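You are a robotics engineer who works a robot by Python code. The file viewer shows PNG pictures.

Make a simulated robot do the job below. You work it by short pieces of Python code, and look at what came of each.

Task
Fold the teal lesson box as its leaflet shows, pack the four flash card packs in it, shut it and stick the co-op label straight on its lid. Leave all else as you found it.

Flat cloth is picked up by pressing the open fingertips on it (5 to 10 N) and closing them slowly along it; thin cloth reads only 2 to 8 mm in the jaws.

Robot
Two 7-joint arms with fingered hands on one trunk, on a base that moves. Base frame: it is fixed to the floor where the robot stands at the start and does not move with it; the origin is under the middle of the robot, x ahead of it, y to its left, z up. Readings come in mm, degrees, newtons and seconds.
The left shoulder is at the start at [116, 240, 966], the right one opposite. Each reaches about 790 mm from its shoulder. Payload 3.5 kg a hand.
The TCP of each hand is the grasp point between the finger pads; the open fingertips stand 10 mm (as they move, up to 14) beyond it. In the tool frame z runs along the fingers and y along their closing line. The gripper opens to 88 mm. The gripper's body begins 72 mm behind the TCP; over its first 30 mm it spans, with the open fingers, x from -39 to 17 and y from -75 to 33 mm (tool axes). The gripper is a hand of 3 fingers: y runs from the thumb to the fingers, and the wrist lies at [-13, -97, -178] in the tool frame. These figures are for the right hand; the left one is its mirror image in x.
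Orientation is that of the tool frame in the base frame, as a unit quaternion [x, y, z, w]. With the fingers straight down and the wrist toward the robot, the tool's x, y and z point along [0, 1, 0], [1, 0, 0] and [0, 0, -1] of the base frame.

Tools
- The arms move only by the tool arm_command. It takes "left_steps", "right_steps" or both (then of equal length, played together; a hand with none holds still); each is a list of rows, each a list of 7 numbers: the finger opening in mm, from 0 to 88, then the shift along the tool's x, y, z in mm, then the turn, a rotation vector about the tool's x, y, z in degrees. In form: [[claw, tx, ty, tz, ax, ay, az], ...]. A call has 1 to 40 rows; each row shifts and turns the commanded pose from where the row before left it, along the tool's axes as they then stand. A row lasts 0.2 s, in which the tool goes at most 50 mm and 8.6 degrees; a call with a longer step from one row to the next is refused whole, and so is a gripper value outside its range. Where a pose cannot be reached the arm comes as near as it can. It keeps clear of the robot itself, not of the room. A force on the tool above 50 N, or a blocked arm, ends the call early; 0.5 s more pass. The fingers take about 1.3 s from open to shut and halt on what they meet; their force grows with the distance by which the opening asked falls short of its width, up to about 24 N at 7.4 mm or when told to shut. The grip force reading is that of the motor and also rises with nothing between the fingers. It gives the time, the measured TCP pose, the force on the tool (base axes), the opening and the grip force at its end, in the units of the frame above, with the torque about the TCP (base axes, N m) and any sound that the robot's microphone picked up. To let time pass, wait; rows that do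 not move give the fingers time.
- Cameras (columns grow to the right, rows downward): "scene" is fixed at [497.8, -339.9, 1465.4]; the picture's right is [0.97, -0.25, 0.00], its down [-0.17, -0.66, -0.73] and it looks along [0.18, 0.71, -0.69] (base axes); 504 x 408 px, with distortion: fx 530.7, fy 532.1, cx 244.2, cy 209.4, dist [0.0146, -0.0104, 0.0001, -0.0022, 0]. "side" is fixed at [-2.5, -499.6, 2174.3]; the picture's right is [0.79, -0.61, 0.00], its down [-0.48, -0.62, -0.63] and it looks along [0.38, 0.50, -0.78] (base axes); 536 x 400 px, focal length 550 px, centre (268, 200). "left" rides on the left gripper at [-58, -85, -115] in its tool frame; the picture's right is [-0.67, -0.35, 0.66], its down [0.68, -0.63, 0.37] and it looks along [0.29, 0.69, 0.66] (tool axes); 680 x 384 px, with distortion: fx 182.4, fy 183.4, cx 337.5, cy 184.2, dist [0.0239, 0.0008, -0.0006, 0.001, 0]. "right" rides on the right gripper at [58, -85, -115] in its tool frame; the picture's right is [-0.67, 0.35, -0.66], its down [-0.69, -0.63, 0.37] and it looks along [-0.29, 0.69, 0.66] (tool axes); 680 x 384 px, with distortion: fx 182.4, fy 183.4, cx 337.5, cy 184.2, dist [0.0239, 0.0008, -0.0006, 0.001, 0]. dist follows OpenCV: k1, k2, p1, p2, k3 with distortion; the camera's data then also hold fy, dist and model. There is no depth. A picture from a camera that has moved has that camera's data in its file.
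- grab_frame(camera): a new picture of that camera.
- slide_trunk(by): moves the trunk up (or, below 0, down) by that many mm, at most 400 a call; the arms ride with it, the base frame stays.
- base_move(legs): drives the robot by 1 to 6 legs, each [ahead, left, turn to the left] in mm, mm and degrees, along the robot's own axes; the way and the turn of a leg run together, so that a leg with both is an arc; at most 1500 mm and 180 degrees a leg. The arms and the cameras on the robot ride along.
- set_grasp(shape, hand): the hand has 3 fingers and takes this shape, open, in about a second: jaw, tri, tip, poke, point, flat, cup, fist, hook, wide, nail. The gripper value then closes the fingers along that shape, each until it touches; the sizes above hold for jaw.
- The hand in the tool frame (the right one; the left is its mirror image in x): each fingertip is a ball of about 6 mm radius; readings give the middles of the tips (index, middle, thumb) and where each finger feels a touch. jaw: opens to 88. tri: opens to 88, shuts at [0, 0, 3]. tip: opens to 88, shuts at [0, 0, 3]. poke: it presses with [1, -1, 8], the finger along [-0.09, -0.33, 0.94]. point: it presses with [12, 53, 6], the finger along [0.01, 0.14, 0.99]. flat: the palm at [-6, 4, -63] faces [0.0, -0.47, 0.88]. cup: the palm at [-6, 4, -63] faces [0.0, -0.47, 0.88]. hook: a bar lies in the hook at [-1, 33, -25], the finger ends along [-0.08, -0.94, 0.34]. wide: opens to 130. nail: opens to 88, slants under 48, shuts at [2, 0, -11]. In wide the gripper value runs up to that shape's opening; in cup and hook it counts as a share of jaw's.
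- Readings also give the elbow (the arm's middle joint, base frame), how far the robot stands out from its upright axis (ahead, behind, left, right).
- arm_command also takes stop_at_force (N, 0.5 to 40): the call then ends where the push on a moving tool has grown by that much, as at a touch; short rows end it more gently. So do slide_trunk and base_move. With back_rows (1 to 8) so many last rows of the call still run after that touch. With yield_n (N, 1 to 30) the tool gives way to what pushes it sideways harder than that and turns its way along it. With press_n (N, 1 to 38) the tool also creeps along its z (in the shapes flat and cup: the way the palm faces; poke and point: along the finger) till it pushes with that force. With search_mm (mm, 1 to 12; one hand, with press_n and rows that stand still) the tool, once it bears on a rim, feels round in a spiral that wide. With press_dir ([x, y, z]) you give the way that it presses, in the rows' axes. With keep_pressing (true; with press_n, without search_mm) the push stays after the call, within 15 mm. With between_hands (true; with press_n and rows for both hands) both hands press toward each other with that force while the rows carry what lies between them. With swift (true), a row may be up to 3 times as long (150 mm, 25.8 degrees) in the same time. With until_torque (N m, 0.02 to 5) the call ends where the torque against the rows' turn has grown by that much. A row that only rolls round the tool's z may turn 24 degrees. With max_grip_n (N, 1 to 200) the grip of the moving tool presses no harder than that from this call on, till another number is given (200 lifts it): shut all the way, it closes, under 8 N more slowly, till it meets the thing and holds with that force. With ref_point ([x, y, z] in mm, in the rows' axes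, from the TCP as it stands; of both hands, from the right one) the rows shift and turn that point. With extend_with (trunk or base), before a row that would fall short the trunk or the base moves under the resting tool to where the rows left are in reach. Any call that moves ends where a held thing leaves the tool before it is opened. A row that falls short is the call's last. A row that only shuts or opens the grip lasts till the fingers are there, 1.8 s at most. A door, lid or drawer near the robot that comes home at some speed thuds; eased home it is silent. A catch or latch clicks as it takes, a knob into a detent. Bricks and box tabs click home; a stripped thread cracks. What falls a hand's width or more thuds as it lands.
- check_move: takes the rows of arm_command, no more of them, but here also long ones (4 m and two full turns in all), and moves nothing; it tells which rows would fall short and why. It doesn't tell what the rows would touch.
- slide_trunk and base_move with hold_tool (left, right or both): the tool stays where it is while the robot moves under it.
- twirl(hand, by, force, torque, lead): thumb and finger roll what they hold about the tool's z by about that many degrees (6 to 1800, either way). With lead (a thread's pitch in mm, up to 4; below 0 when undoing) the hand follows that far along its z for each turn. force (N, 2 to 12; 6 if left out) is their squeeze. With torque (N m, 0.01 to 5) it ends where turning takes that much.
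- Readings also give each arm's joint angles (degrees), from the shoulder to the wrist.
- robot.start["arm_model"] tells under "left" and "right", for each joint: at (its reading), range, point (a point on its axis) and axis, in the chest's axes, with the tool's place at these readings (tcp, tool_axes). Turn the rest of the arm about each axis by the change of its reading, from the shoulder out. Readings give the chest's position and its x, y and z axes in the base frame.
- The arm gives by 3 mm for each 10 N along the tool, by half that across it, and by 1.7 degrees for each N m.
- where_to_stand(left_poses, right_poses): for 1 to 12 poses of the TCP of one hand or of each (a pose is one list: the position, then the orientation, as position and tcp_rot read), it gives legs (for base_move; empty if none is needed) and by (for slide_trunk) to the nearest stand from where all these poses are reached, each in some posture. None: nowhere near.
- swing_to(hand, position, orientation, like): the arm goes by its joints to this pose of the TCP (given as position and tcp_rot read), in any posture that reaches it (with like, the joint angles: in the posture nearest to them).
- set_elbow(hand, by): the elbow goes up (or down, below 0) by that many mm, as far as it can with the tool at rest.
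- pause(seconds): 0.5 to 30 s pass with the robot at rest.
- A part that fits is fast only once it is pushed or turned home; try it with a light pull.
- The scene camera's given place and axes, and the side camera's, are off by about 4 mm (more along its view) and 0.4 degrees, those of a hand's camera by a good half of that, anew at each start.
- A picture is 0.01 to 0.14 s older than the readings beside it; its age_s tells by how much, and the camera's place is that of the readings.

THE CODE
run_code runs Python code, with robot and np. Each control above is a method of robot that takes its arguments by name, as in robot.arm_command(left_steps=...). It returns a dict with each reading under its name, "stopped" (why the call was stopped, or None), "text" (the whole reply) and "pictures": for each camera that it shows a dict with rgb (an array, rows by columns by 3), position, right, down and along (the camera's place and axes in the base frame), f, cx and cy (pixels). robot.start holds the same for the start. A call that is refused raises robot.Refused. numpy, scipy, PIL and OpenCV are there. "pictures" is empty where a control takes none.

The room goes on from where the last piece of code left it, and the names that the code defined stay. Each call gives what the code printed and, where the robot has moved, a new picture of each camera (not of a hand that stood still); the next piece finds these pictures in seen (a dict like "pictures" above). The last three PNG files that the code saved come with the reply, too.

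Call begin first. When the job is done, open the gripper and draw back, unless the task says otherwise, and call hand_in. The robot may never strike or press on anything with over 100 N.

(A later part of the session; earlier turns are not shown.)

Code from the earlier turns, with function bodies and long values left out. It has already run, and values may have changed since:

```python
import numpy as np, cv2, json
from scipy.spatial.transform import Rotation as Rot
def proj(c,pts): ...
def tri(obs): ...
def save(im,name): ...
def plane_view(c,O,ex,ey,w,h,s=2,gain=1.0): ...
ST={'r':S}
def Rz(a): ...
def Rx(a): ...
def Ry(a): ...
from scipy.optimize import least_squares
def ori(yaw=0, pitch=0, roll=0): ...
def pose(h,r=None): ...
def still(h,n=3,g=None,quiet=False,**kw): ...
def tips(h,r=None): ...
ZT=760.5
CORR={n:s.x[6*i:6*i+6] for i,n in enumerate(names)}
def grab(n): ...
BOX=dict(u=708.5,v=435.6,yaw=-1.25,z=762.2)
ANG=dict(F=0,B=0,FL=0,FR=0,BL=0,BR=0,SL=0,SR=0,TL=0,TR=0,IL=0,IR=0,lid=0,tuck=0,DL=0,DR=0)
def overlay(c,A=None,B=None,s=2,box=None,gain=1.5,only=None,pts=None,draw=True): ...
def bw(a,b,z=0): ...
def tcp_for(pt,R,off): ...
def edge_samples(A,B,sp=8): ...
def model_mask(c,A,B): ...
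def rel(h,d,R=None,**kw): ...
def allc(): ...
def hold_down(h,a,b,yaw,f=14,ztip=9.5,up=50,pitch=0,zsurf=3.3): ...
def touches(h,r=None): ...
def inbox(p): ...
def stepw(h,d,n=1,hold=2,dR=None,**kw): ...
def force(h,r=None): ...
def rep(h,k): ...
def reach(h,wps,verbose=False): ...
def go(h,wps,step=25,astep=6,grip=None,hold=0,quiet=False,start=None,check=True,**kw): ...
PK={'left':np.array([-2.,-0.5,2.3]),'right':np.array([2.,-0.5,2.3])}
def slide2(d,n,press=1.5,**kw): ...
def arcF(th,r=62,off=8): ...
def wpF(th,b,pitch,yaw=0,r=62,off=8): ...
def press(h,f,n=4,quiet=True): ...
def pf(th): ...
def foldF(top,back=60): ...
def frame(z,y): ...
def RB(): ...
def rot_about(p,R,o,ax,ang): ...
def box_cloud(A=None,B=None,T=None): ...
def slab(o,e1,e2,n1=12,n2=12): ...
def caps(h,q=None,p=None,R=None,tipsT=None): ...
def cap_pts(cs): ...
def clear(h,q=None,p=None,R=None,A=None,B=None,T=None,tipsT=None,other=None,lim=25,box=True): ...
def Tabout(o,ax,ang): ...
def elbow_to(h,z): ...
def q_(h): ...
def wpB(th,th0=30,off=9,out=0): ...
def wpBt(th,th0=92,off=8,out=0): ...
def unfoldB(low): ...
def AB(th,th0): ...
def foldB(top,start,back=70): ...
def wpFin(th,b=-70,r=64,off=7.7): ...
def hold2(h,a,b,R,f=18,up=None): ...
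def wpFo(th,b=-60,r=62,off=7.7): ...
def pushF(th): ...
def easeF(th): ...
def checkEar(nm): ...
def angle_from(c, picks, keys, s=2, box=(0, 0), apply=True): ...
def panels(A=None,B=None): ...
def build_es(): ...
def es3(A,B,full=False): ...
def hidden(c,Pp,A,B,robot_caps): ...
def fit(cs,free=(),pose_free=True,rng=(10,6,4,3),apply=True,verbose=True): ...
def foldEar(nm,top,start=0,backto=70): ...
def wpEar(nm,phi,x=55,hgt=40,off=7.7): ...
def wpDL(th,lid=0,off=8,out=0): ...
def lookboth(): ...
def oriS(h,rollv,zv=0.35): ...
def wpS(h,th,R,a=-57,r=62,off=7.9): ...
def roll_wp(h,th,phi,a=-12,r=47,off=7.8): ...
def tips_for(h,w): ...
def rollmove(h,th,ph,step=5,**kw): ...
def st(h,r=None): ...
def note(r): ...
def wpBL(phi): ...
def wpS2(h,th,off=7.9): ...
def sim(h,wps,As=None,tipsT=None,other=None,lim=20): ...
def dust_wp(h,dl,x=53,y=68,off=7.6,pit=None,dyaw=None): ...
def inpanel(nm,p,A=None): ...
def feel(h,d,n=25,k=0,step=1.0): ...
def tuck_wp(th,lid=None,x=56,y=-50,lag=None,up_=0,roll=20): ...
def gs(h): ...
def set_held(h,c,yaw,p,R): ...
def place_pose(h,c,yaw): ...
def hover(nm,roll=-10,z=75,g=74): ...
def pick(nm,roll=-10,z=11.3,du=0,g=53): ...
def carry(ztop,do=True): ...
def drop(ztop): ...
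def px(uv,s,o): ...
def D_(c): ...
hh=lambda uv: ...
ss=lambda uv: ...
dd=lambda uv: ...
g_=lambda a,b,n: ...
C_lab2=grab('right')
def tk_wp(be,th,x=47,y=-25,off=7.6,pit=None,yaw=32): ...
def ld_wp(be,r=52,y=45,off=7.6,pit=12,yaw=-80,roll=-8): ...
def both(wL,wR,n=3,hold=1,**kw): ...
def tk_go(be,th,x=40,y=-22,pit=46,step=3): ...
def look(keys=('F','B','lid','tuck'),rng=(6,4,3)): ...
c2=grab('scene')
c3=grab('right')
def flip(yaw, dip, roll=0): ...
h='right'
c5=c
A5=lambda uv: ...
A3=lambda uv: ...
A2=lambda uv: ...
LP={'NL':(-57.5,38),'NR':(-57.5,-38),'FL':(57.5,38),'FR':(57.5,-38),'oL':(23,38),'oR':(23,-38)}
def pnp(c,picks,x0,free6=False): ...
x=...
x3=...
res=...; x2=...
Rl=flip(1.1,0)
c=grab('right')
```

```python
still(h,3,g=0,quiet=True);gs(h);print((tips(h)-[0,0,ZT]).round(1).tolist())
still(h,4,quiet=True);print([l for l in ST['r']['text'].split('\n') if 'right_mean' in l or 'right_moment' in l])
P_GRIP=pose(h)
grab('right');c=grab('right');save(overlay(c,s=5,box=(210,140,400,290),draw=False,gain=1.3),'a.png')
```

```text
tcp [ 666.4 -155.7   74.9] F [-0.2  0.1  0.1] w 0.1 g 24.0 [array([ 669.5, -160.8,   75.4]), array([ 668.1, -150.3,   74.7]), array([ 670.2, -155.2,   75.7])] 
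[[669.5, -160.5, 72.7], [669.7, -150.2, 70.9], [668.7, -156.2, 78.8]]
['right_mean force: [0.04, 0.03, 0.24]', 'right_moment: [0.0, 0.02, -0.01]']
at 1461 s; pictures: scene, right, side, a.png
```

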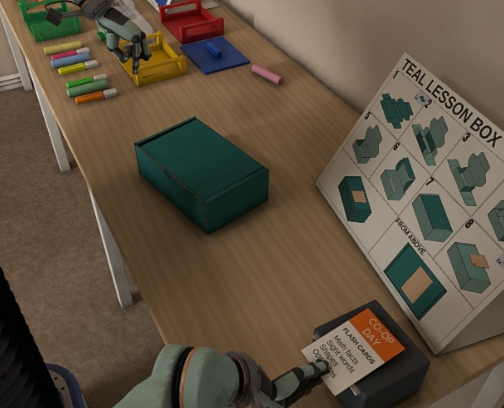

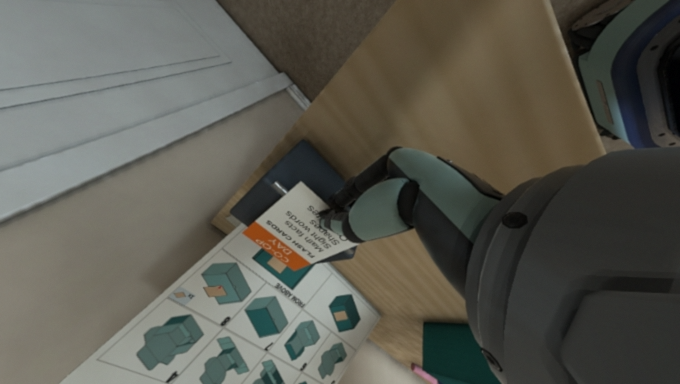

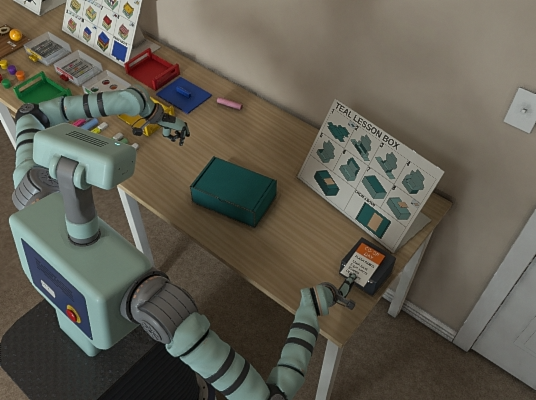

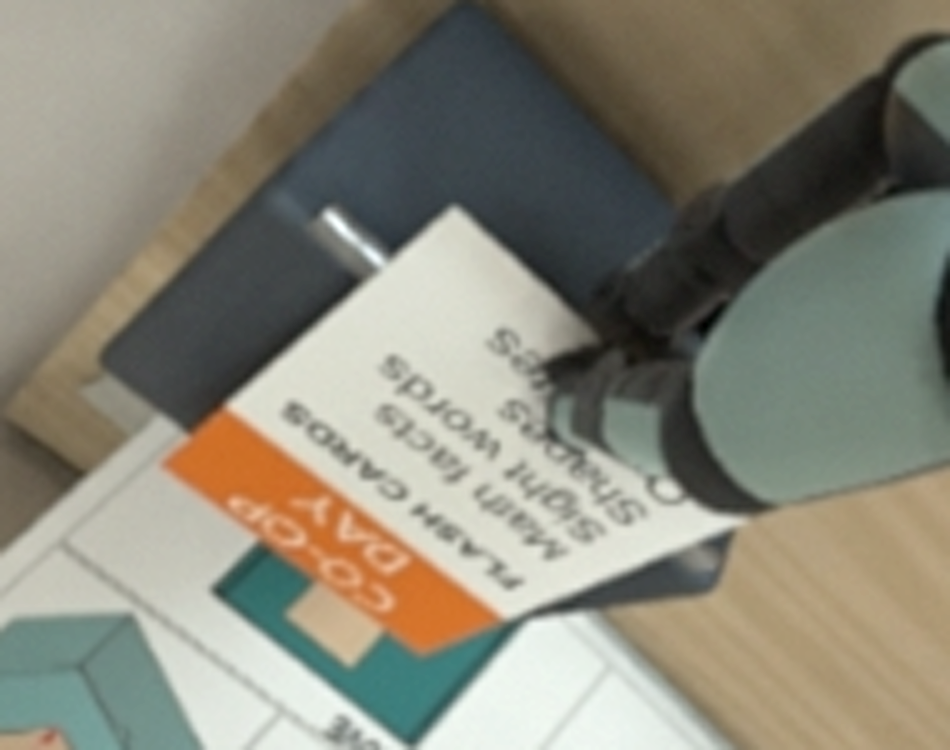

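```python
rel(h,(-4,0,20),step=4,quiet=True,hold=2);gs(h)
go(h,[(np.array([640,-150,ZT+130.]),flip(1,5)),(np.array([640,20,ZT+135.]),flip(6,12))],step=15,quiet=True,hold=3);gs(h)
allc();cs=allc();P_M=pose(h)
save(overlay(cs[1],s=6,box=(230,165,380,285),draw=False,gain=1.3),'a.png');print(proj(cs[2],P_M[0]),q_(h))
save(overlay(cs[2],s=6,box=(190,190,340,320),draw=False,gain=1.3),'b.png')
```

```text
tcp [ 663.8 -156.7   93.8] F [0.2 0.2 0.2] w 0.1 g 23.8 [array([ 666.2, -161.1,   93.7]), array([ 665.1, -145.7,   94.4]), array([ 665.8, -155. ,   94.9])] 
tcp [640.7  20.5 136.4] F [ 0.1  0.5 -0.1] w 0.1 g 24.2 [array([643.9,  15.2, 135.3]), array([642.9,  31.1, 135.9]), array([644.7,  20.7, 136.7])] 
[[242.8 254.8]] [  30.2   51.9  -24.2  127.3   60.1  -97.4 -104.1]
at 1466 s; pictures: scene, right, side, a.png, b.png
```

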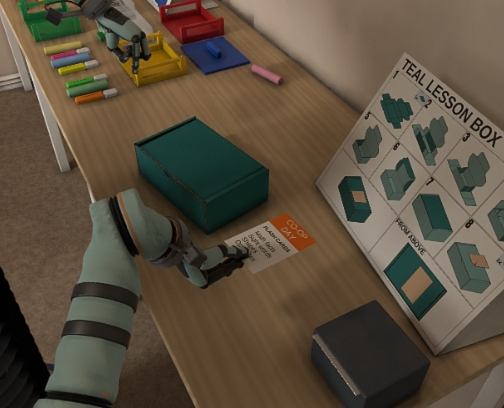

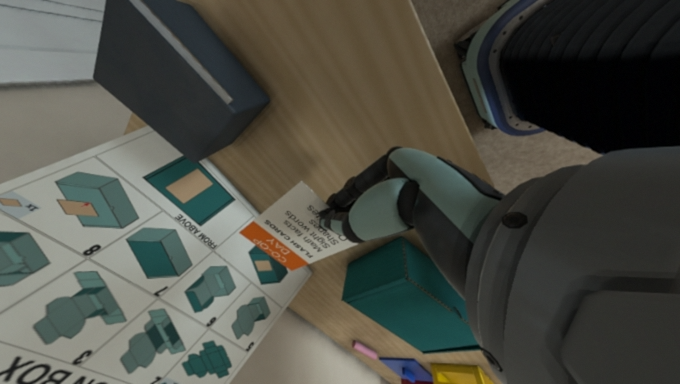

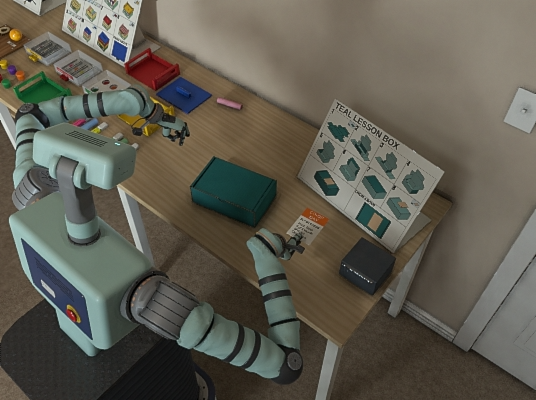

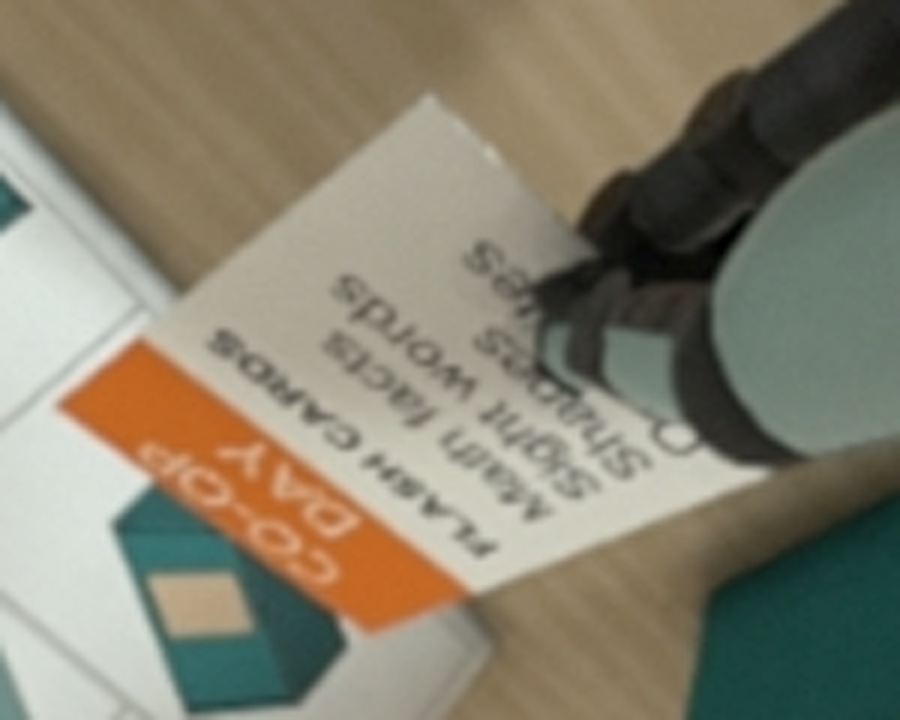

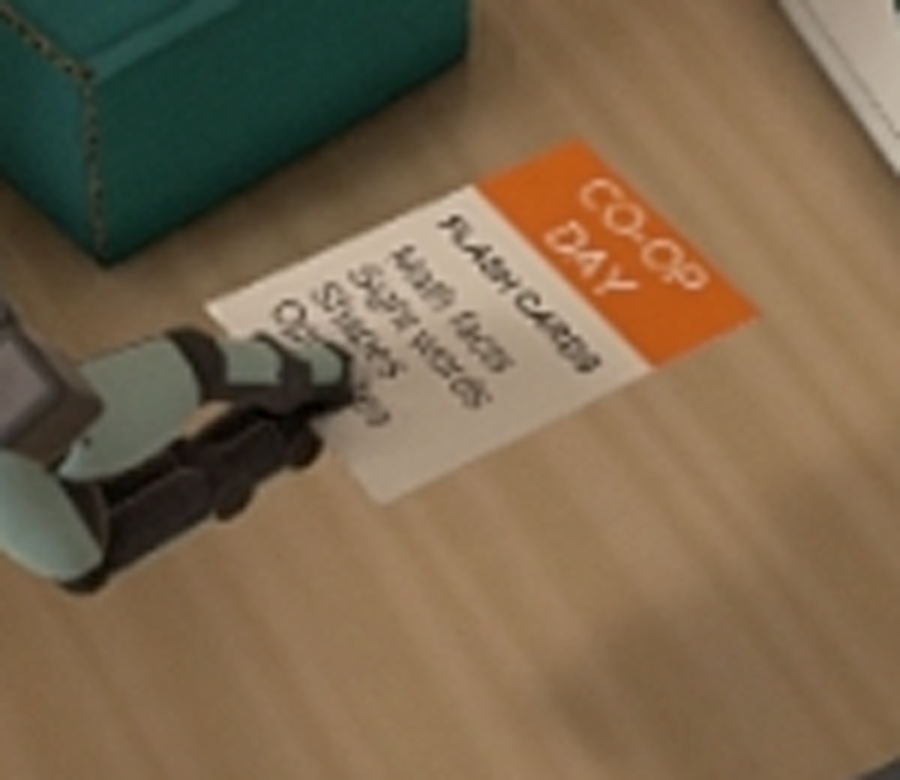

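```python
def lab_fit(obs,p0,R0l,verbose=True):
    def un(x): return p0+x[:3],R0l@cv2.Rodrigues(np.radians(x[3:]))[0]
    def f(x):
        p,R=un(x);return np.concatenate([(proj(c,p+R@np.r_[LP[k],0])[0]-uv)*np.linalg.norm(p-c['position'])/c['f'] for c,k,uv in obs])
    o=least_squares(f,np.zeros(6));p,R=un(o.x)
    if verbose: print('centre',(p-[0,0,ZT]).round(1),'ypr',Rot.from_matrix(R).as_euler('ZYX',degrees=True).round(1),'res',o.fun.round(1))
    return p,R
oh=[(cs[1],k,px(uv,6,(230,165))) for k,uv in {'NR':(431,91),'FR':(56,405),'FL':(372,635),'oR':(141,337),'oL':(472,596)}.items()]
os_=[(cs[2],k,px(uv,6,(190,190))) for k,uv in {'NL':(204,304),'NR':(384,505),'FL':(580,139),'FR':(761,315),'oL':(473,182),'oR':(654,369)}.items()]
p0=P_M[0]+[50,5,0];R0l=Rz(6)
for o in (oh,os_,oh+os_):
    pl,Rl_=lab_fit(o,p0,R0l)
    print('   in tool',(P_M[1].T@(pl-P_M[0])).round(1),(P_M[1].T@Rl_).round(3).tolist())
```

```text
centre [687.5  25.3 132.5] ypr [6.9 1.8 0.6] res [-0.2  0.3 -0.2  0.1 -0.4  0.4  0.1 -0.6  0.6 -0.4]
   in tool [ 0.1 -5.8 46.8] [[-0.016, -1.0, 0.003], [-0.173, -0.0, -0.985], [0.985, -0.016, -0.173]]
centre [691.2  29.6 131.8] ypr [7.1 2.5 0.9] res [ 0.7 -0.1 -0.5 -0.1 -0.5 -0.6  0.6  0.1 -0.4  0.6  0.1  0.1]
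   in tool [-3.7 -5.9 51.1] [[-0.021, -1.0, 0.008], [-0.161, -0.005, -0.987], [0.987, -0.022, -0.16]]
centre [689.7  27.1 132.5] ypr [6.9 2.1 1.2] res [-0.7  3.3  0.5  1.4 -0.6  1.8  0.5  1.1  0.1  1.3  0.3  1.5 -1.   2.1
 -0.2  0.5  0.8  1.8 -0.3  1.9  0.   2. ]
   in tool [-1.4 -6.3 49.2] [[-0.017, -1.0, 0.013], [-0.167, -0.01, -0.986], [0.986, -0.019, -0.167]]
at 1466 s; pictures: none, as the robot has not moved
```

```python
o_l=np.array([-0.5,-6.0,47.8]);Q_l=P_M[1].T@Rl_
U_,_,Vt=np.linalg.svd(np.array([[-0.017,-1.0,0.005],[-0.169,-0.003,-0.986],[0.986,-0.018,-0.169]]));Q_l=U_@Vt
ub,vb=RB()[:,0],RB()[:,1]
CORRL=dict(a=0,b=0,yaw=0,roll=0)
def lab_wp(up,gam=13):
    Rlab=Rz(BOX['yaw']+CORRL['yaw'])@Ry(gam)@Rx(CORRL['roll']);far=bw(57.5+CORRL['a'],-19.4+CORRL['b'],80+up)
    cen=far-Rlab[:,0]*57.5;R=Rlab@Q_l.T;return cen-R@o_l,R
print(Ry(13)@[1,0,0],inbox(lab_wp(0)[0]),lab_wp(0)[1][:,2])
wr=[(np.array([640,130,ZT+160.]),flip(10,16)),lab_wp(45),lab_wp(12),lab_wp(0)]
sim(h,wr,None,None,lim=25,other=caps('left',q_('left'),*pose('left')))
e,qr=reach(h,wr)
Rk=ori(BOX['yaw']-75,10,0)
wl=[(tcp_for(bw(50,60,150),Rk,PK['left']),Rk),(tcp_for(bw(49,-19.4,125),Rk,PK['left']),Rk),(tcp_for(bw(49,-19.4,88),Rk,PK['left']),Rk)]
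sim('left',wl,None,None,lim=40,other=caps(h,qr,*wr[-1]))
```

```text
[ 1.   0.  -0.2] [-44.9 -19.1 105.9] [ 0.9  0.2 -0.4]
0 1/3 [-124. -255.  144.] q [  38   50  -31  127   63 -103  -98] e 0.0 {}
0 3/3 [-108. -184.  160.] q [  52   45  -43  124   71 -112  -85] e 0.0 {}
1 2/5 [ -83. -118.  156.] q [  65   37  -54  115   74 -112  -77] e 0.0 {}
1 5/5 [-45. -19. 151.] q [  81   23  -65   95   78 -106  -75] e 0.0 {}
2 1/1 [-45. -19. 118.] q [  79   22  -69   94   73 -101  -76] e 0.0 {'fing': ('F', 19)}
3 1/1 [-45. -19. 106.] q [ 79  22 -71  93  72 -98 -76] e 0.0 {'fing': ('F', 8), 'thumb': ('lid', 22)}
0 2/4 [ 17. 116. 175.] q [ 62  62 -42  94 107 -65   1] e 0.0 {}
0 4/4 [ 52.  60. 152.] q [ 65  46 -40  75 111 -70 -15] e 0.0 {}
1 2/2 [ 51. -19. 127.] q [ 69  34 -41  66 101 -67 -14] e 0.0 {'fing': ('lid', 39)}
2 1/1 [ 51. -19.  90.] q [ 65  31 -40  63  99 -65 -19] e 0.0 {'fing': ('lid', 2), 'thumb': ('lid', 23)}
at 1466 s; pictures: none, as the robot has not moved
```

```python
go(h,[wr[0],lab_wp(45),lab_wp(15)],step=15,quiet=True,hold=2);gs(h)
go('left',[wl[0],(tcp_for(bw(52,10,140),Rk,PK['left']),Rk)],quiet=True,hold=2)
allc();cs=allc()
def lab_pts():
    p,R=pose('right');c=p+R@o_l;Rl=R@Q_l;return np.array([c+Rl@np.r_[LP[k],0] for k in LP])
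ANG.update(lid=91,B=91)
save(overlay(cs[0],s=4,box=(290,90,530,330),gain=1.6,pts=lab_pts(),only=['lid','SL','SR','TL','TR','F']),'a.png')
save(overlay(cs[1],s=4,box=(170,120,430,360),gain=1.6,pts=lab_pts(),only=['lid','SL','SR','TL','TR','F']),'b.png')
save(overlay(cs[2],s=6,box=(120,95,285,245),gain=1.6,pts=lab_pts(),only=['lid','SL','SR','TL','TR','F']),'c.png')
```

```text
tcp [663.2 306.6 119.9] F [-0.2  0.1  0.5] w 0.1 g 23.7 [array([666.8, 302.5, 118.7]), array([663.3, 313.7, 119.2]), array([665.6, 308.1, 119.8])]
at 1475 s; pictures: scene, right, left, side, a.png, b.png, c.png
```

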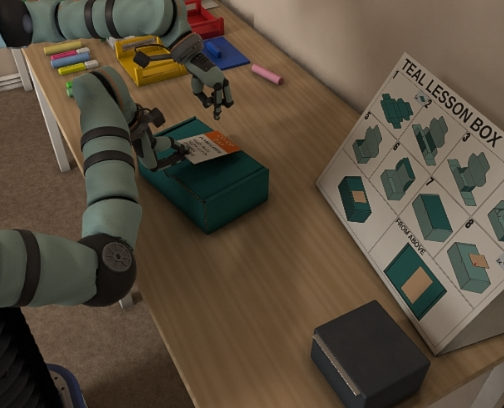

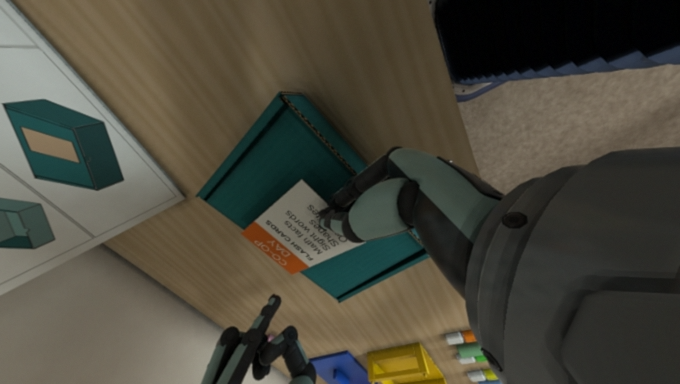

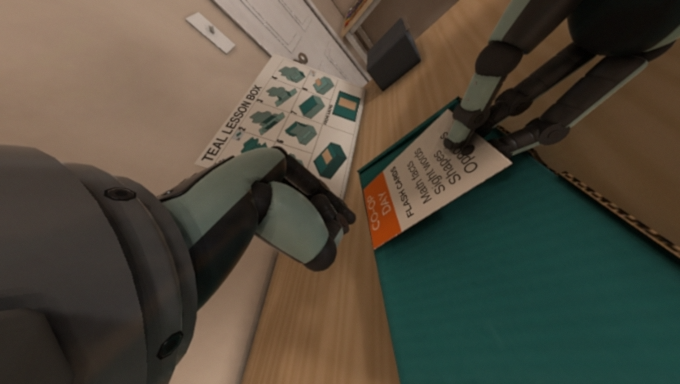

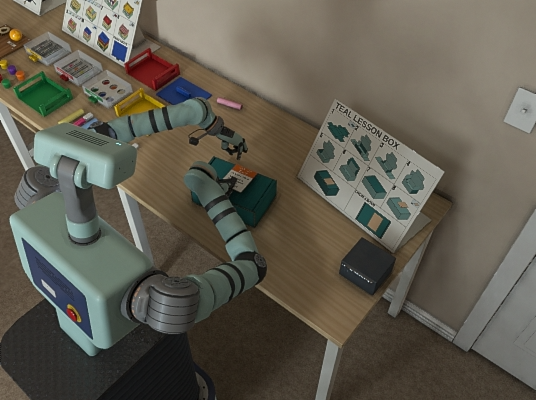

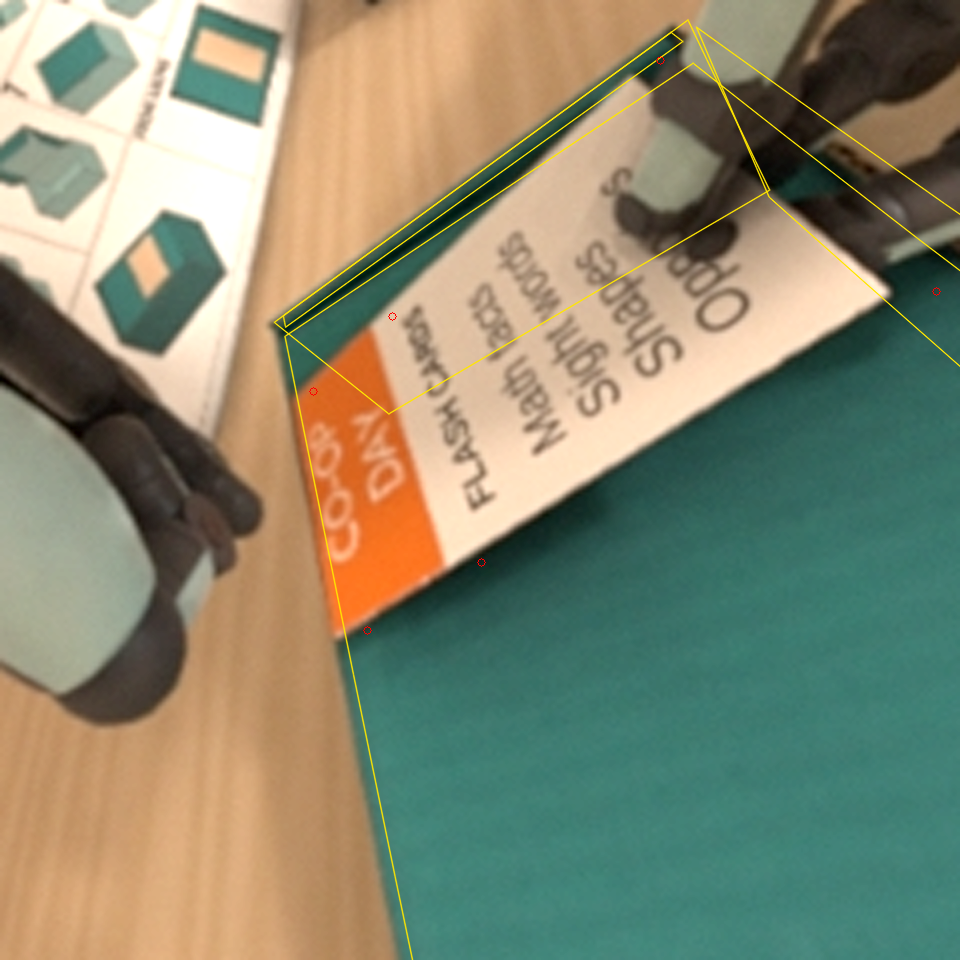

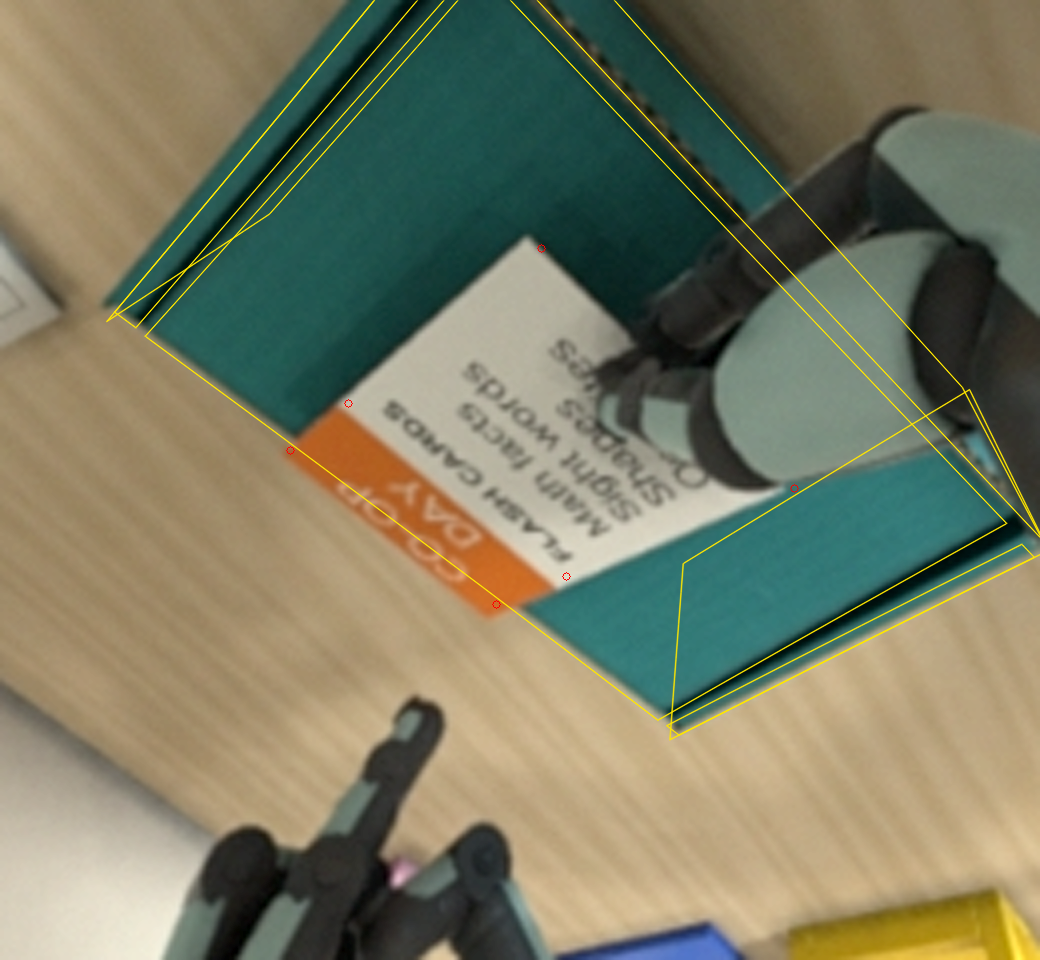

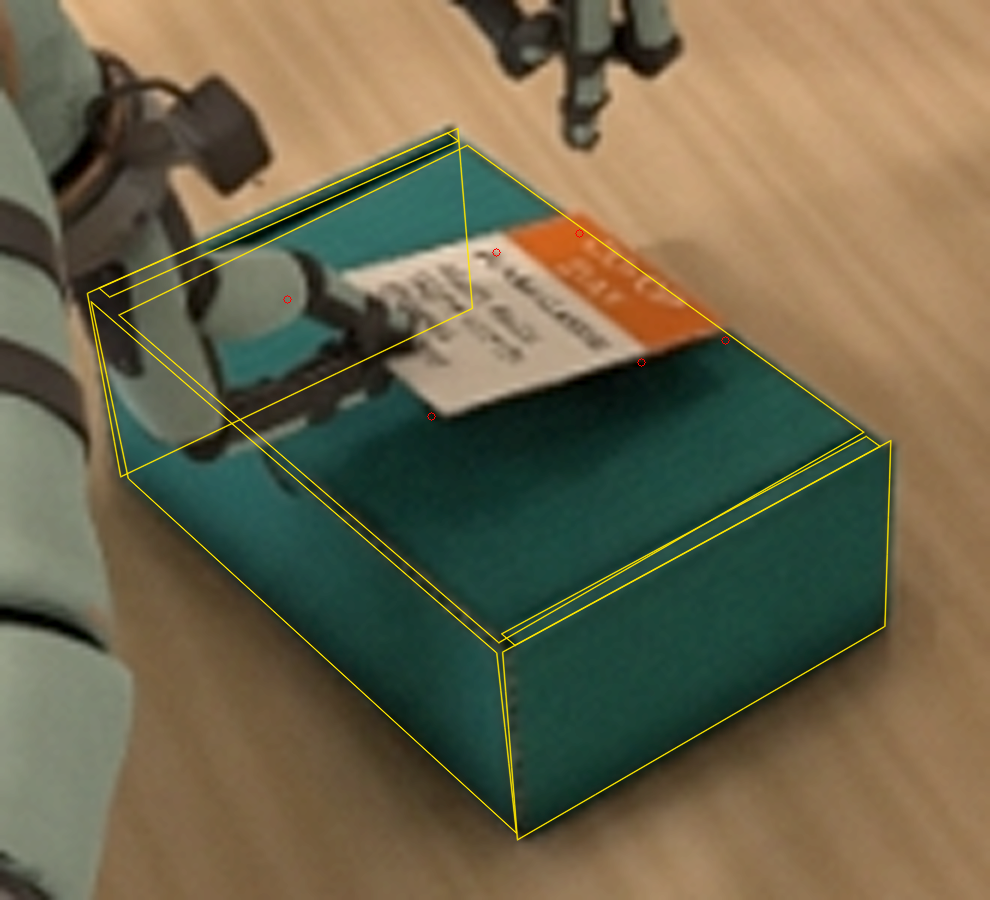

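```python
def rel_meas(cs,picks):
    p,R=pose('right');out=[]
    for k,(s,o,pk) in picks.items():
        c=cs[k];_,B2=fit([c],[],rng=(5,3,2),apply=False,verbose=True)
        pl,Rl=lab_fit([(c,n,px(uv,s,o)) for n,uv in pk.items()],p+R@o_l,R@Q_l,verbose=False)
        res=np.abs([proj(c,pl+Rl@np.r_[LP[n],0])[0]-px(uv,s,o) for n,uv in pk.items()]).max()
        Rb=Rz(B2['yaw']);O=np.array([B2['u'],B2['v'],ZT]);far=Rb.T@(pl+Rl[:,0]*57.5-O);near=Rb.T@(pl-Rl[:,0]*57.5-O)
        print('  cam',k,'far',far.round(1),'near',near.round(1),'ypr',Rot.from_matrix(Rb.T@Rl).as_euler('ZYX',degrees=True).round(1),'maxres',round(res,1))
rel_meas(cs,{0:(4,(290,90),{'NR':(634,75),'NL':(892,291),'FL':(333,639),'FR':(292,398),'oR':(372,328),'oL':(445,567)}),
 1:(4,(170,120),{'NR':(527,235),'FR':(285,453),'FL':(492,619),'oR':(338,404),'oL':(559,590)}),
 2:(6,(120,95),{'FL':(582,211),'FR':(730,330),'NR':(444,419),'oL':(505,233),'oR':(650,350)})})
print(BOX,[inbox(x) for x in lab_pts()])
```

```text
fit u 707.0(0.4) v 334.8(0.8) yaw 13.1(0.4) n [40] med 0.4
  cam 0 far [ 58.7 -16.2  99.5] near [-53.9 -18.  123. ] ypr [ 0.9 11.8  2.8] maxres 0.7
fit u 702.9(0.3) v 328.9(0.3) yaw 13.7(0.3) n [99] med 0.51
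  cam 1 far [ 57.6 -15.4  98.1] near [-54.5 -16.9 123.8] ypr [ 0.8 12.9  3.3] maxres 0.4
fit u 704.8(0.5) v 333.1(0.8) yaw 13.5(0.3) n [142] med 0.66
  cam 2 far [66.1 -7.5 90.3] near [-46.7  -8.9 112.5] ypr [ 0.7 11.2  4. ] maxres 0.6
{'u': np.float64(703.3038130004205), 'v': np.float64(333.5004709573399), 'yaw': np.float64(13.101711423989881), 'z': 762.2} [array([-54.5,  20.2, 119.9]), array([-54.7, -55.8, 120. ]), array([57.4, 19.9, 93.6]), array([ 57.3, -56.1,  93.7]), array([ 23.9,  20. , 101.5]), array([ 23.7, -56. , 101.6])]
at 1475 s; pictures: none, as the robot has not moved
```

```python
def lab_move(far_now,d,dyaw=0,droll=0,dpit=0,gam=12.3,step=3):
    p,R=pose('right');o=bw(*far_now);ax=Rz(BOX['yaw'])@Ry(gam)@np.array([1.,0,0])
    p,R=rot_about(p,R,o,ax,droll);p,R=rot_about(p,R,o,vb,dpit);p,R=rot_about(p,R,o,[0,0,1],dyaw)
    go('right',[(p+RB()@np.array(d,float),R)],step=step,astep=1,quiet=True,hold=3);gs('right')
lab_move((58,-15.8,98.8),(-0.6,-3.6,-12.5),dyaw=-0.85,droll=-3)
allc();cs=allc()
save(overlay(cs[0],s=4,box=(290,90,530,330),gain=1.6,draw=False),'a.png')
save(overlay(cs[1],s=4,box=(170,120,430,360),gain=1.6,draw=False),'b.png')
save(overlay(cs[2],s=6,box=(120,95,285,245),gain=1.6,draw=False),'c.png')
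```

```text
tcp [664.  303.3 107. ] F [-0.1 -0.2 -0.1] w 0.1 g 24.3 [array([667.3, 298.8, 106.8]), array([663.8, 314.4, 106.5]), array([666.7, 304.8, 105.8])]
at 1476 s; pictures: scene, right, side, a.png, b.png, c.png
```

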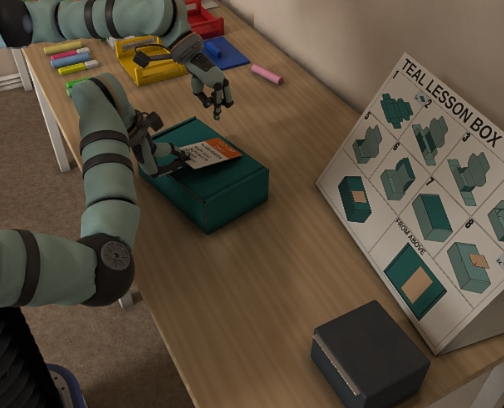

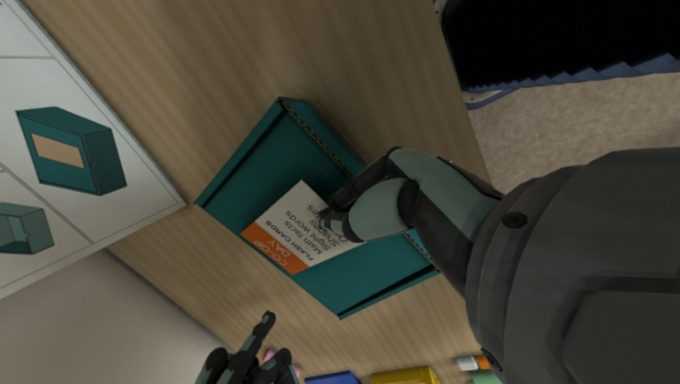

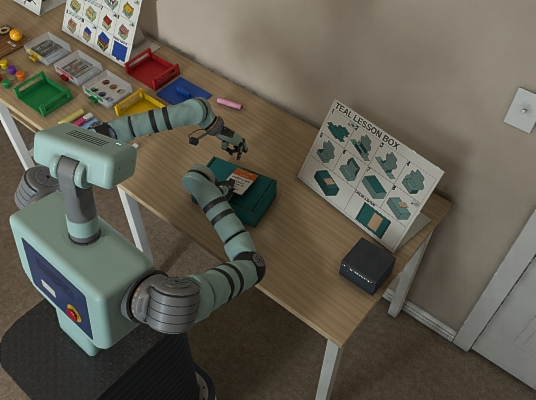

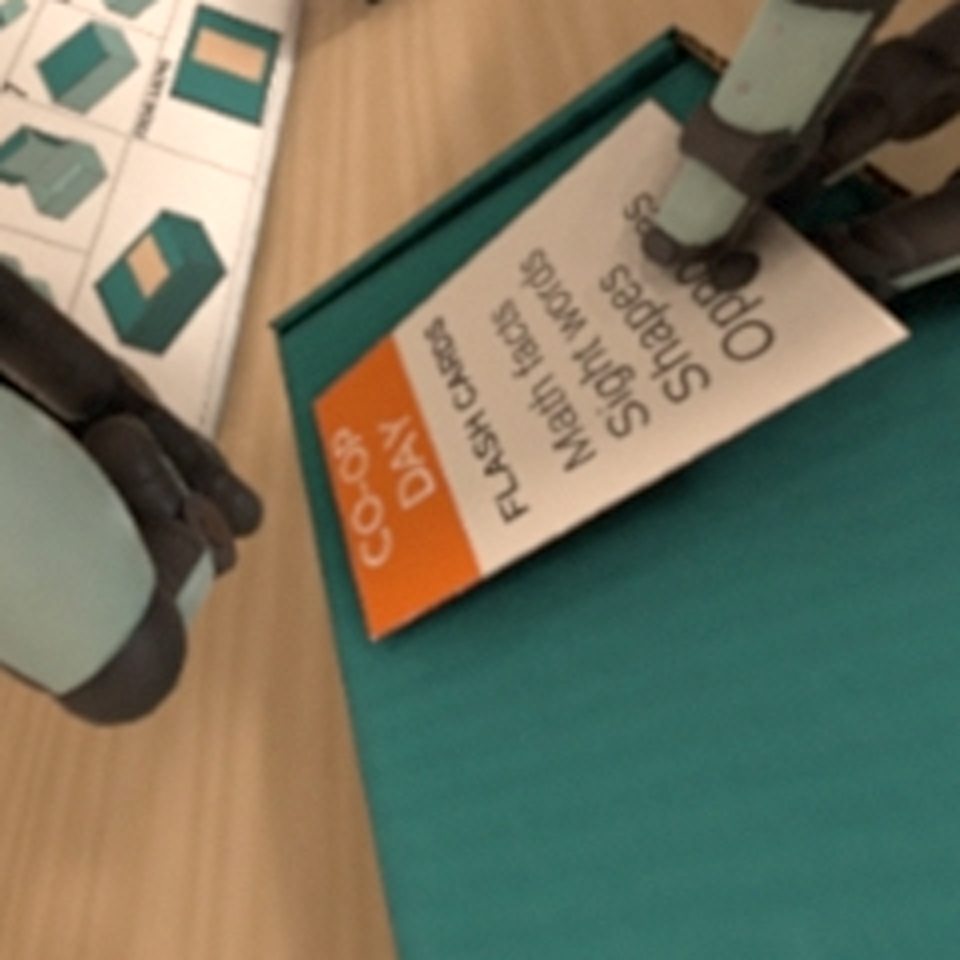

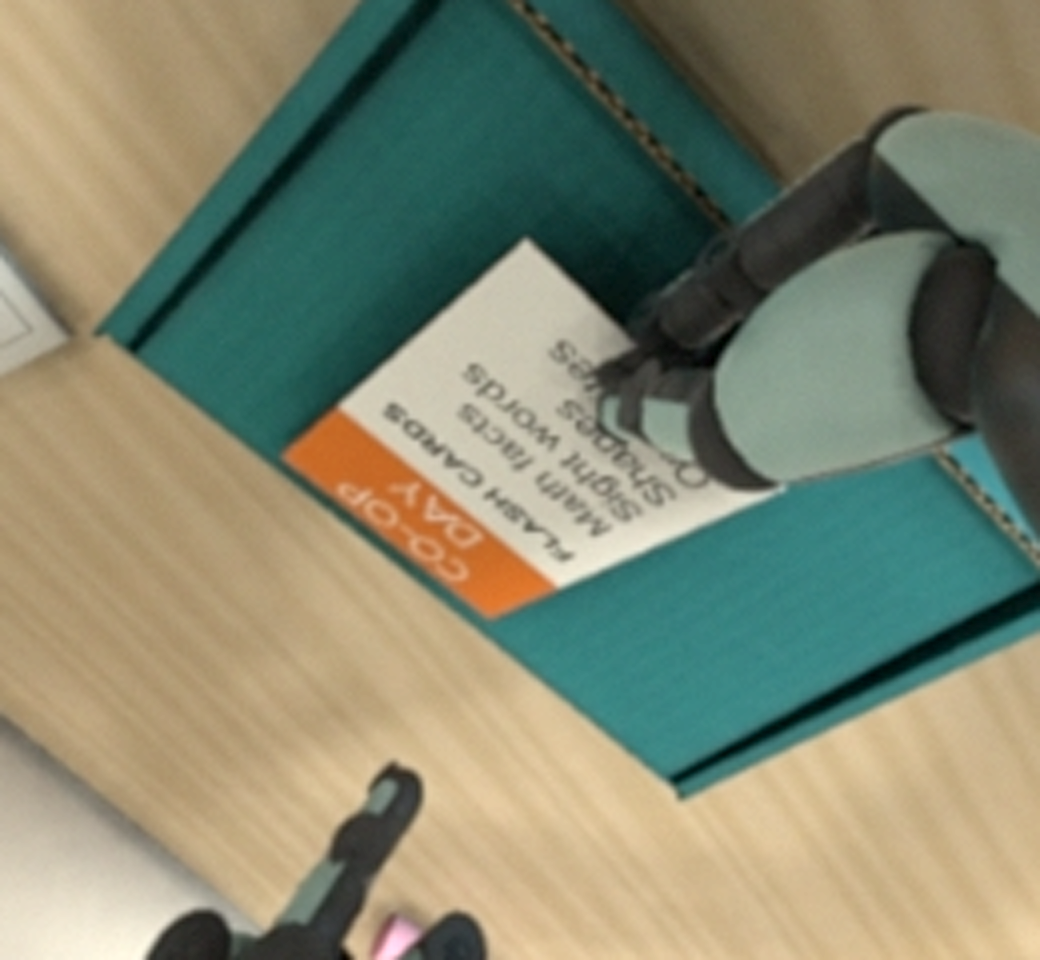

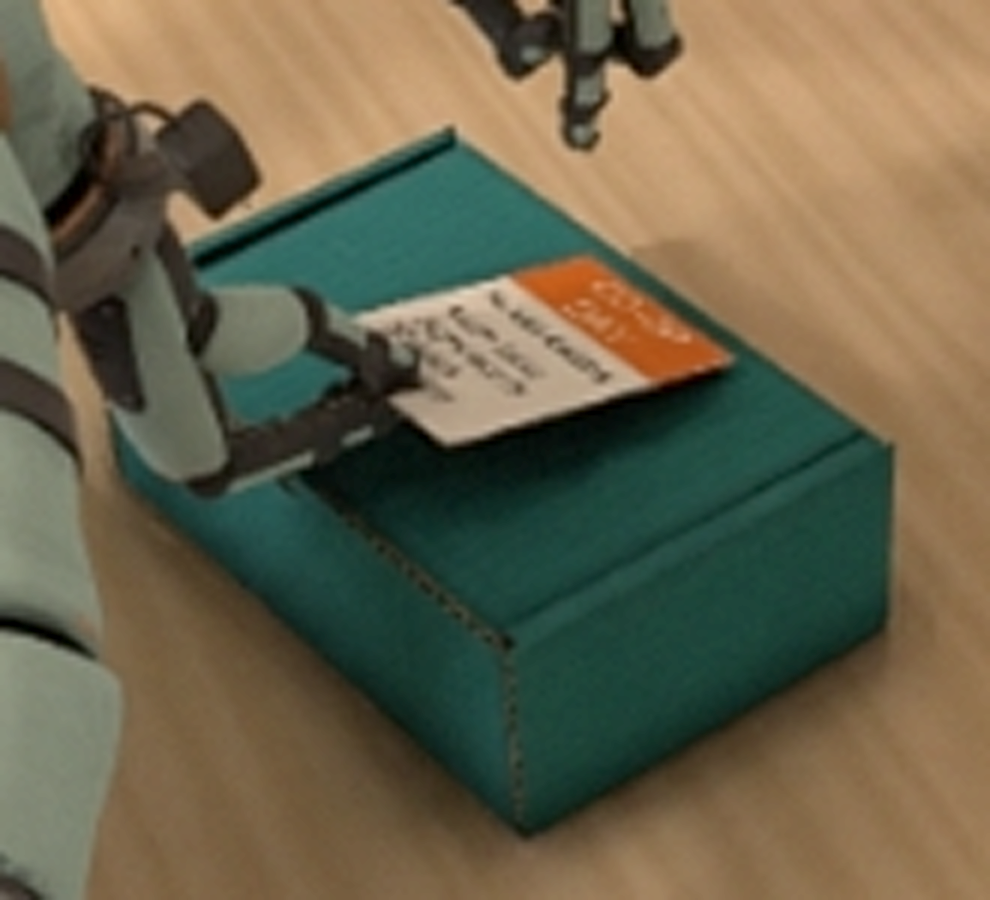

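```python
rel_meas(cs,{0:(4,(290,90),{'NR':(650,96),'NL':(911,333),'FL':(373,642),'FR':(312,402),'oR':(391,333),'oL':(483,577)}),
 1:(4,(170,120),{'NR':(526,236),'FR':(283,456),'FL':(491,620),'oR':(337,406),'oL':(558,590)})})
save(np.hstack([plane_view(cs[k],bw(90,125,83),-vb,-ub,250,180,s=2.8,gain=1.6) for k in (0,1)]),'a.png')
```

```text
fit u 707.2(0.3) v 334.4(0.6) yaw 13.3(0.2) n [64] med 0.38
  cam 0 far [ 57.5 -19.5  86.7] near [-54.9 -19.  111.3] ypr [-0.3 12.3 -1.9] maxres 0.5
fit u 703.4(0.3) v 330.6(0.2) yaw 13.6(0.2) n [88] med 0.32
  cam 1 far [ 57.3 -18.7  85.8] near [-55.  -18.6 110.5] ypr [-0.1 12.4 -0.2] maxres 0.4
at 1476 s; pictures: a.png
```

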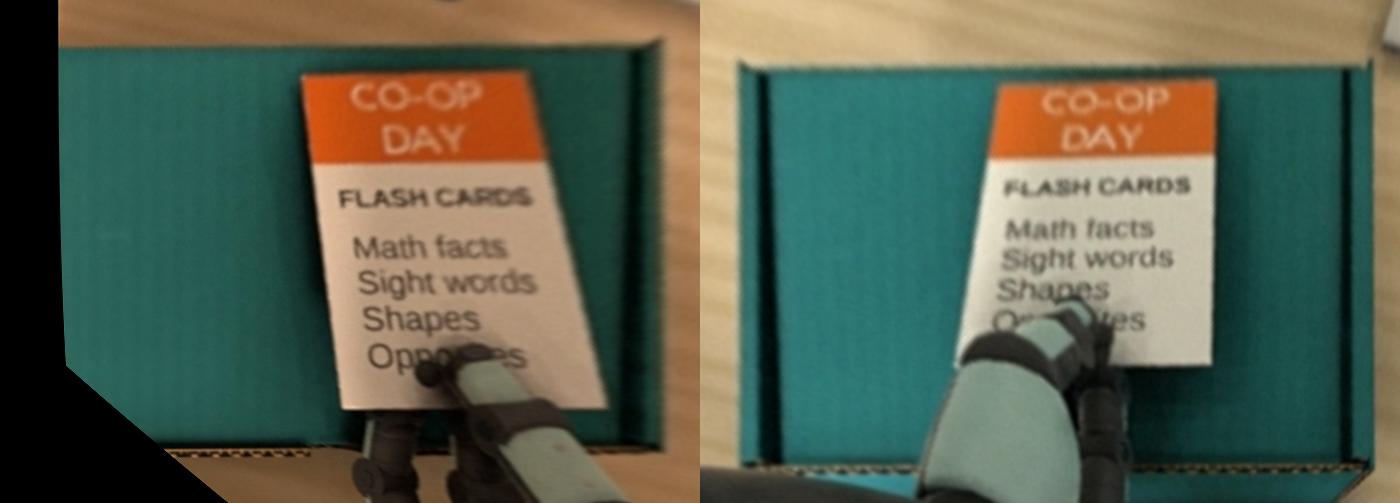

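```python
p,R=pose(h);p,R=rot_about(p,R,bw(57.4,-19.1,86),Rz(BOX['yaw'])@Ry(12.3)@np.array([1.,0,0]),0.7)
go(h,[(p+[0,0,-6.5],R)],step=1.3,stop_at_force=2,quiet=True,hold=3);gs(h)
BL=dict(u=706.5,v=334.4,yaw=13.3)
def blw(a,b,z): return np.array([BL['u'],BL['v'],ZT])+Rz(BL['yaw'])@np.array([a,b,z])
go('left',[(tcp_for(blw(49.5,-19.3,120),Rk,PK['left']),Rk),(tcp_for(blw(49.5,-19.3,96),Rk,PK['left']),Rk)],step=10,quiet=True,hold=2);rep('left',0)
allc();cs=allc()
save(overlay(cs[0],s=4,box=(290,90,530,330),gain=1.6,draw=False),'a.png')
save(overlay(cs[1],s=4,box=(170,120,430,360),gain=1.6,draw=False),'b.png')
save(overlay(cs[2],s=6,box=(120,95,285,245),gain=1.6,draw=False),'c.png')
```

```text
tcp [663.8 304.5 102. ] F [ 0.4 -0.2 -0.1] w 0.1 g 24.1 [array([667.8, 299.5, 101. ]), array([663.7, 315.6, 102. ]), array([666.6, 305.8, 101.3])] 
tip [ 54.5 -21.3  95. ] tcp [ 56.1 -20.3  97.4] F [0.2 0.1 0.4] w 0.0 touch None
at 1480 s; pictures: scene, right, left, side, a.png, b.png, c.png
```

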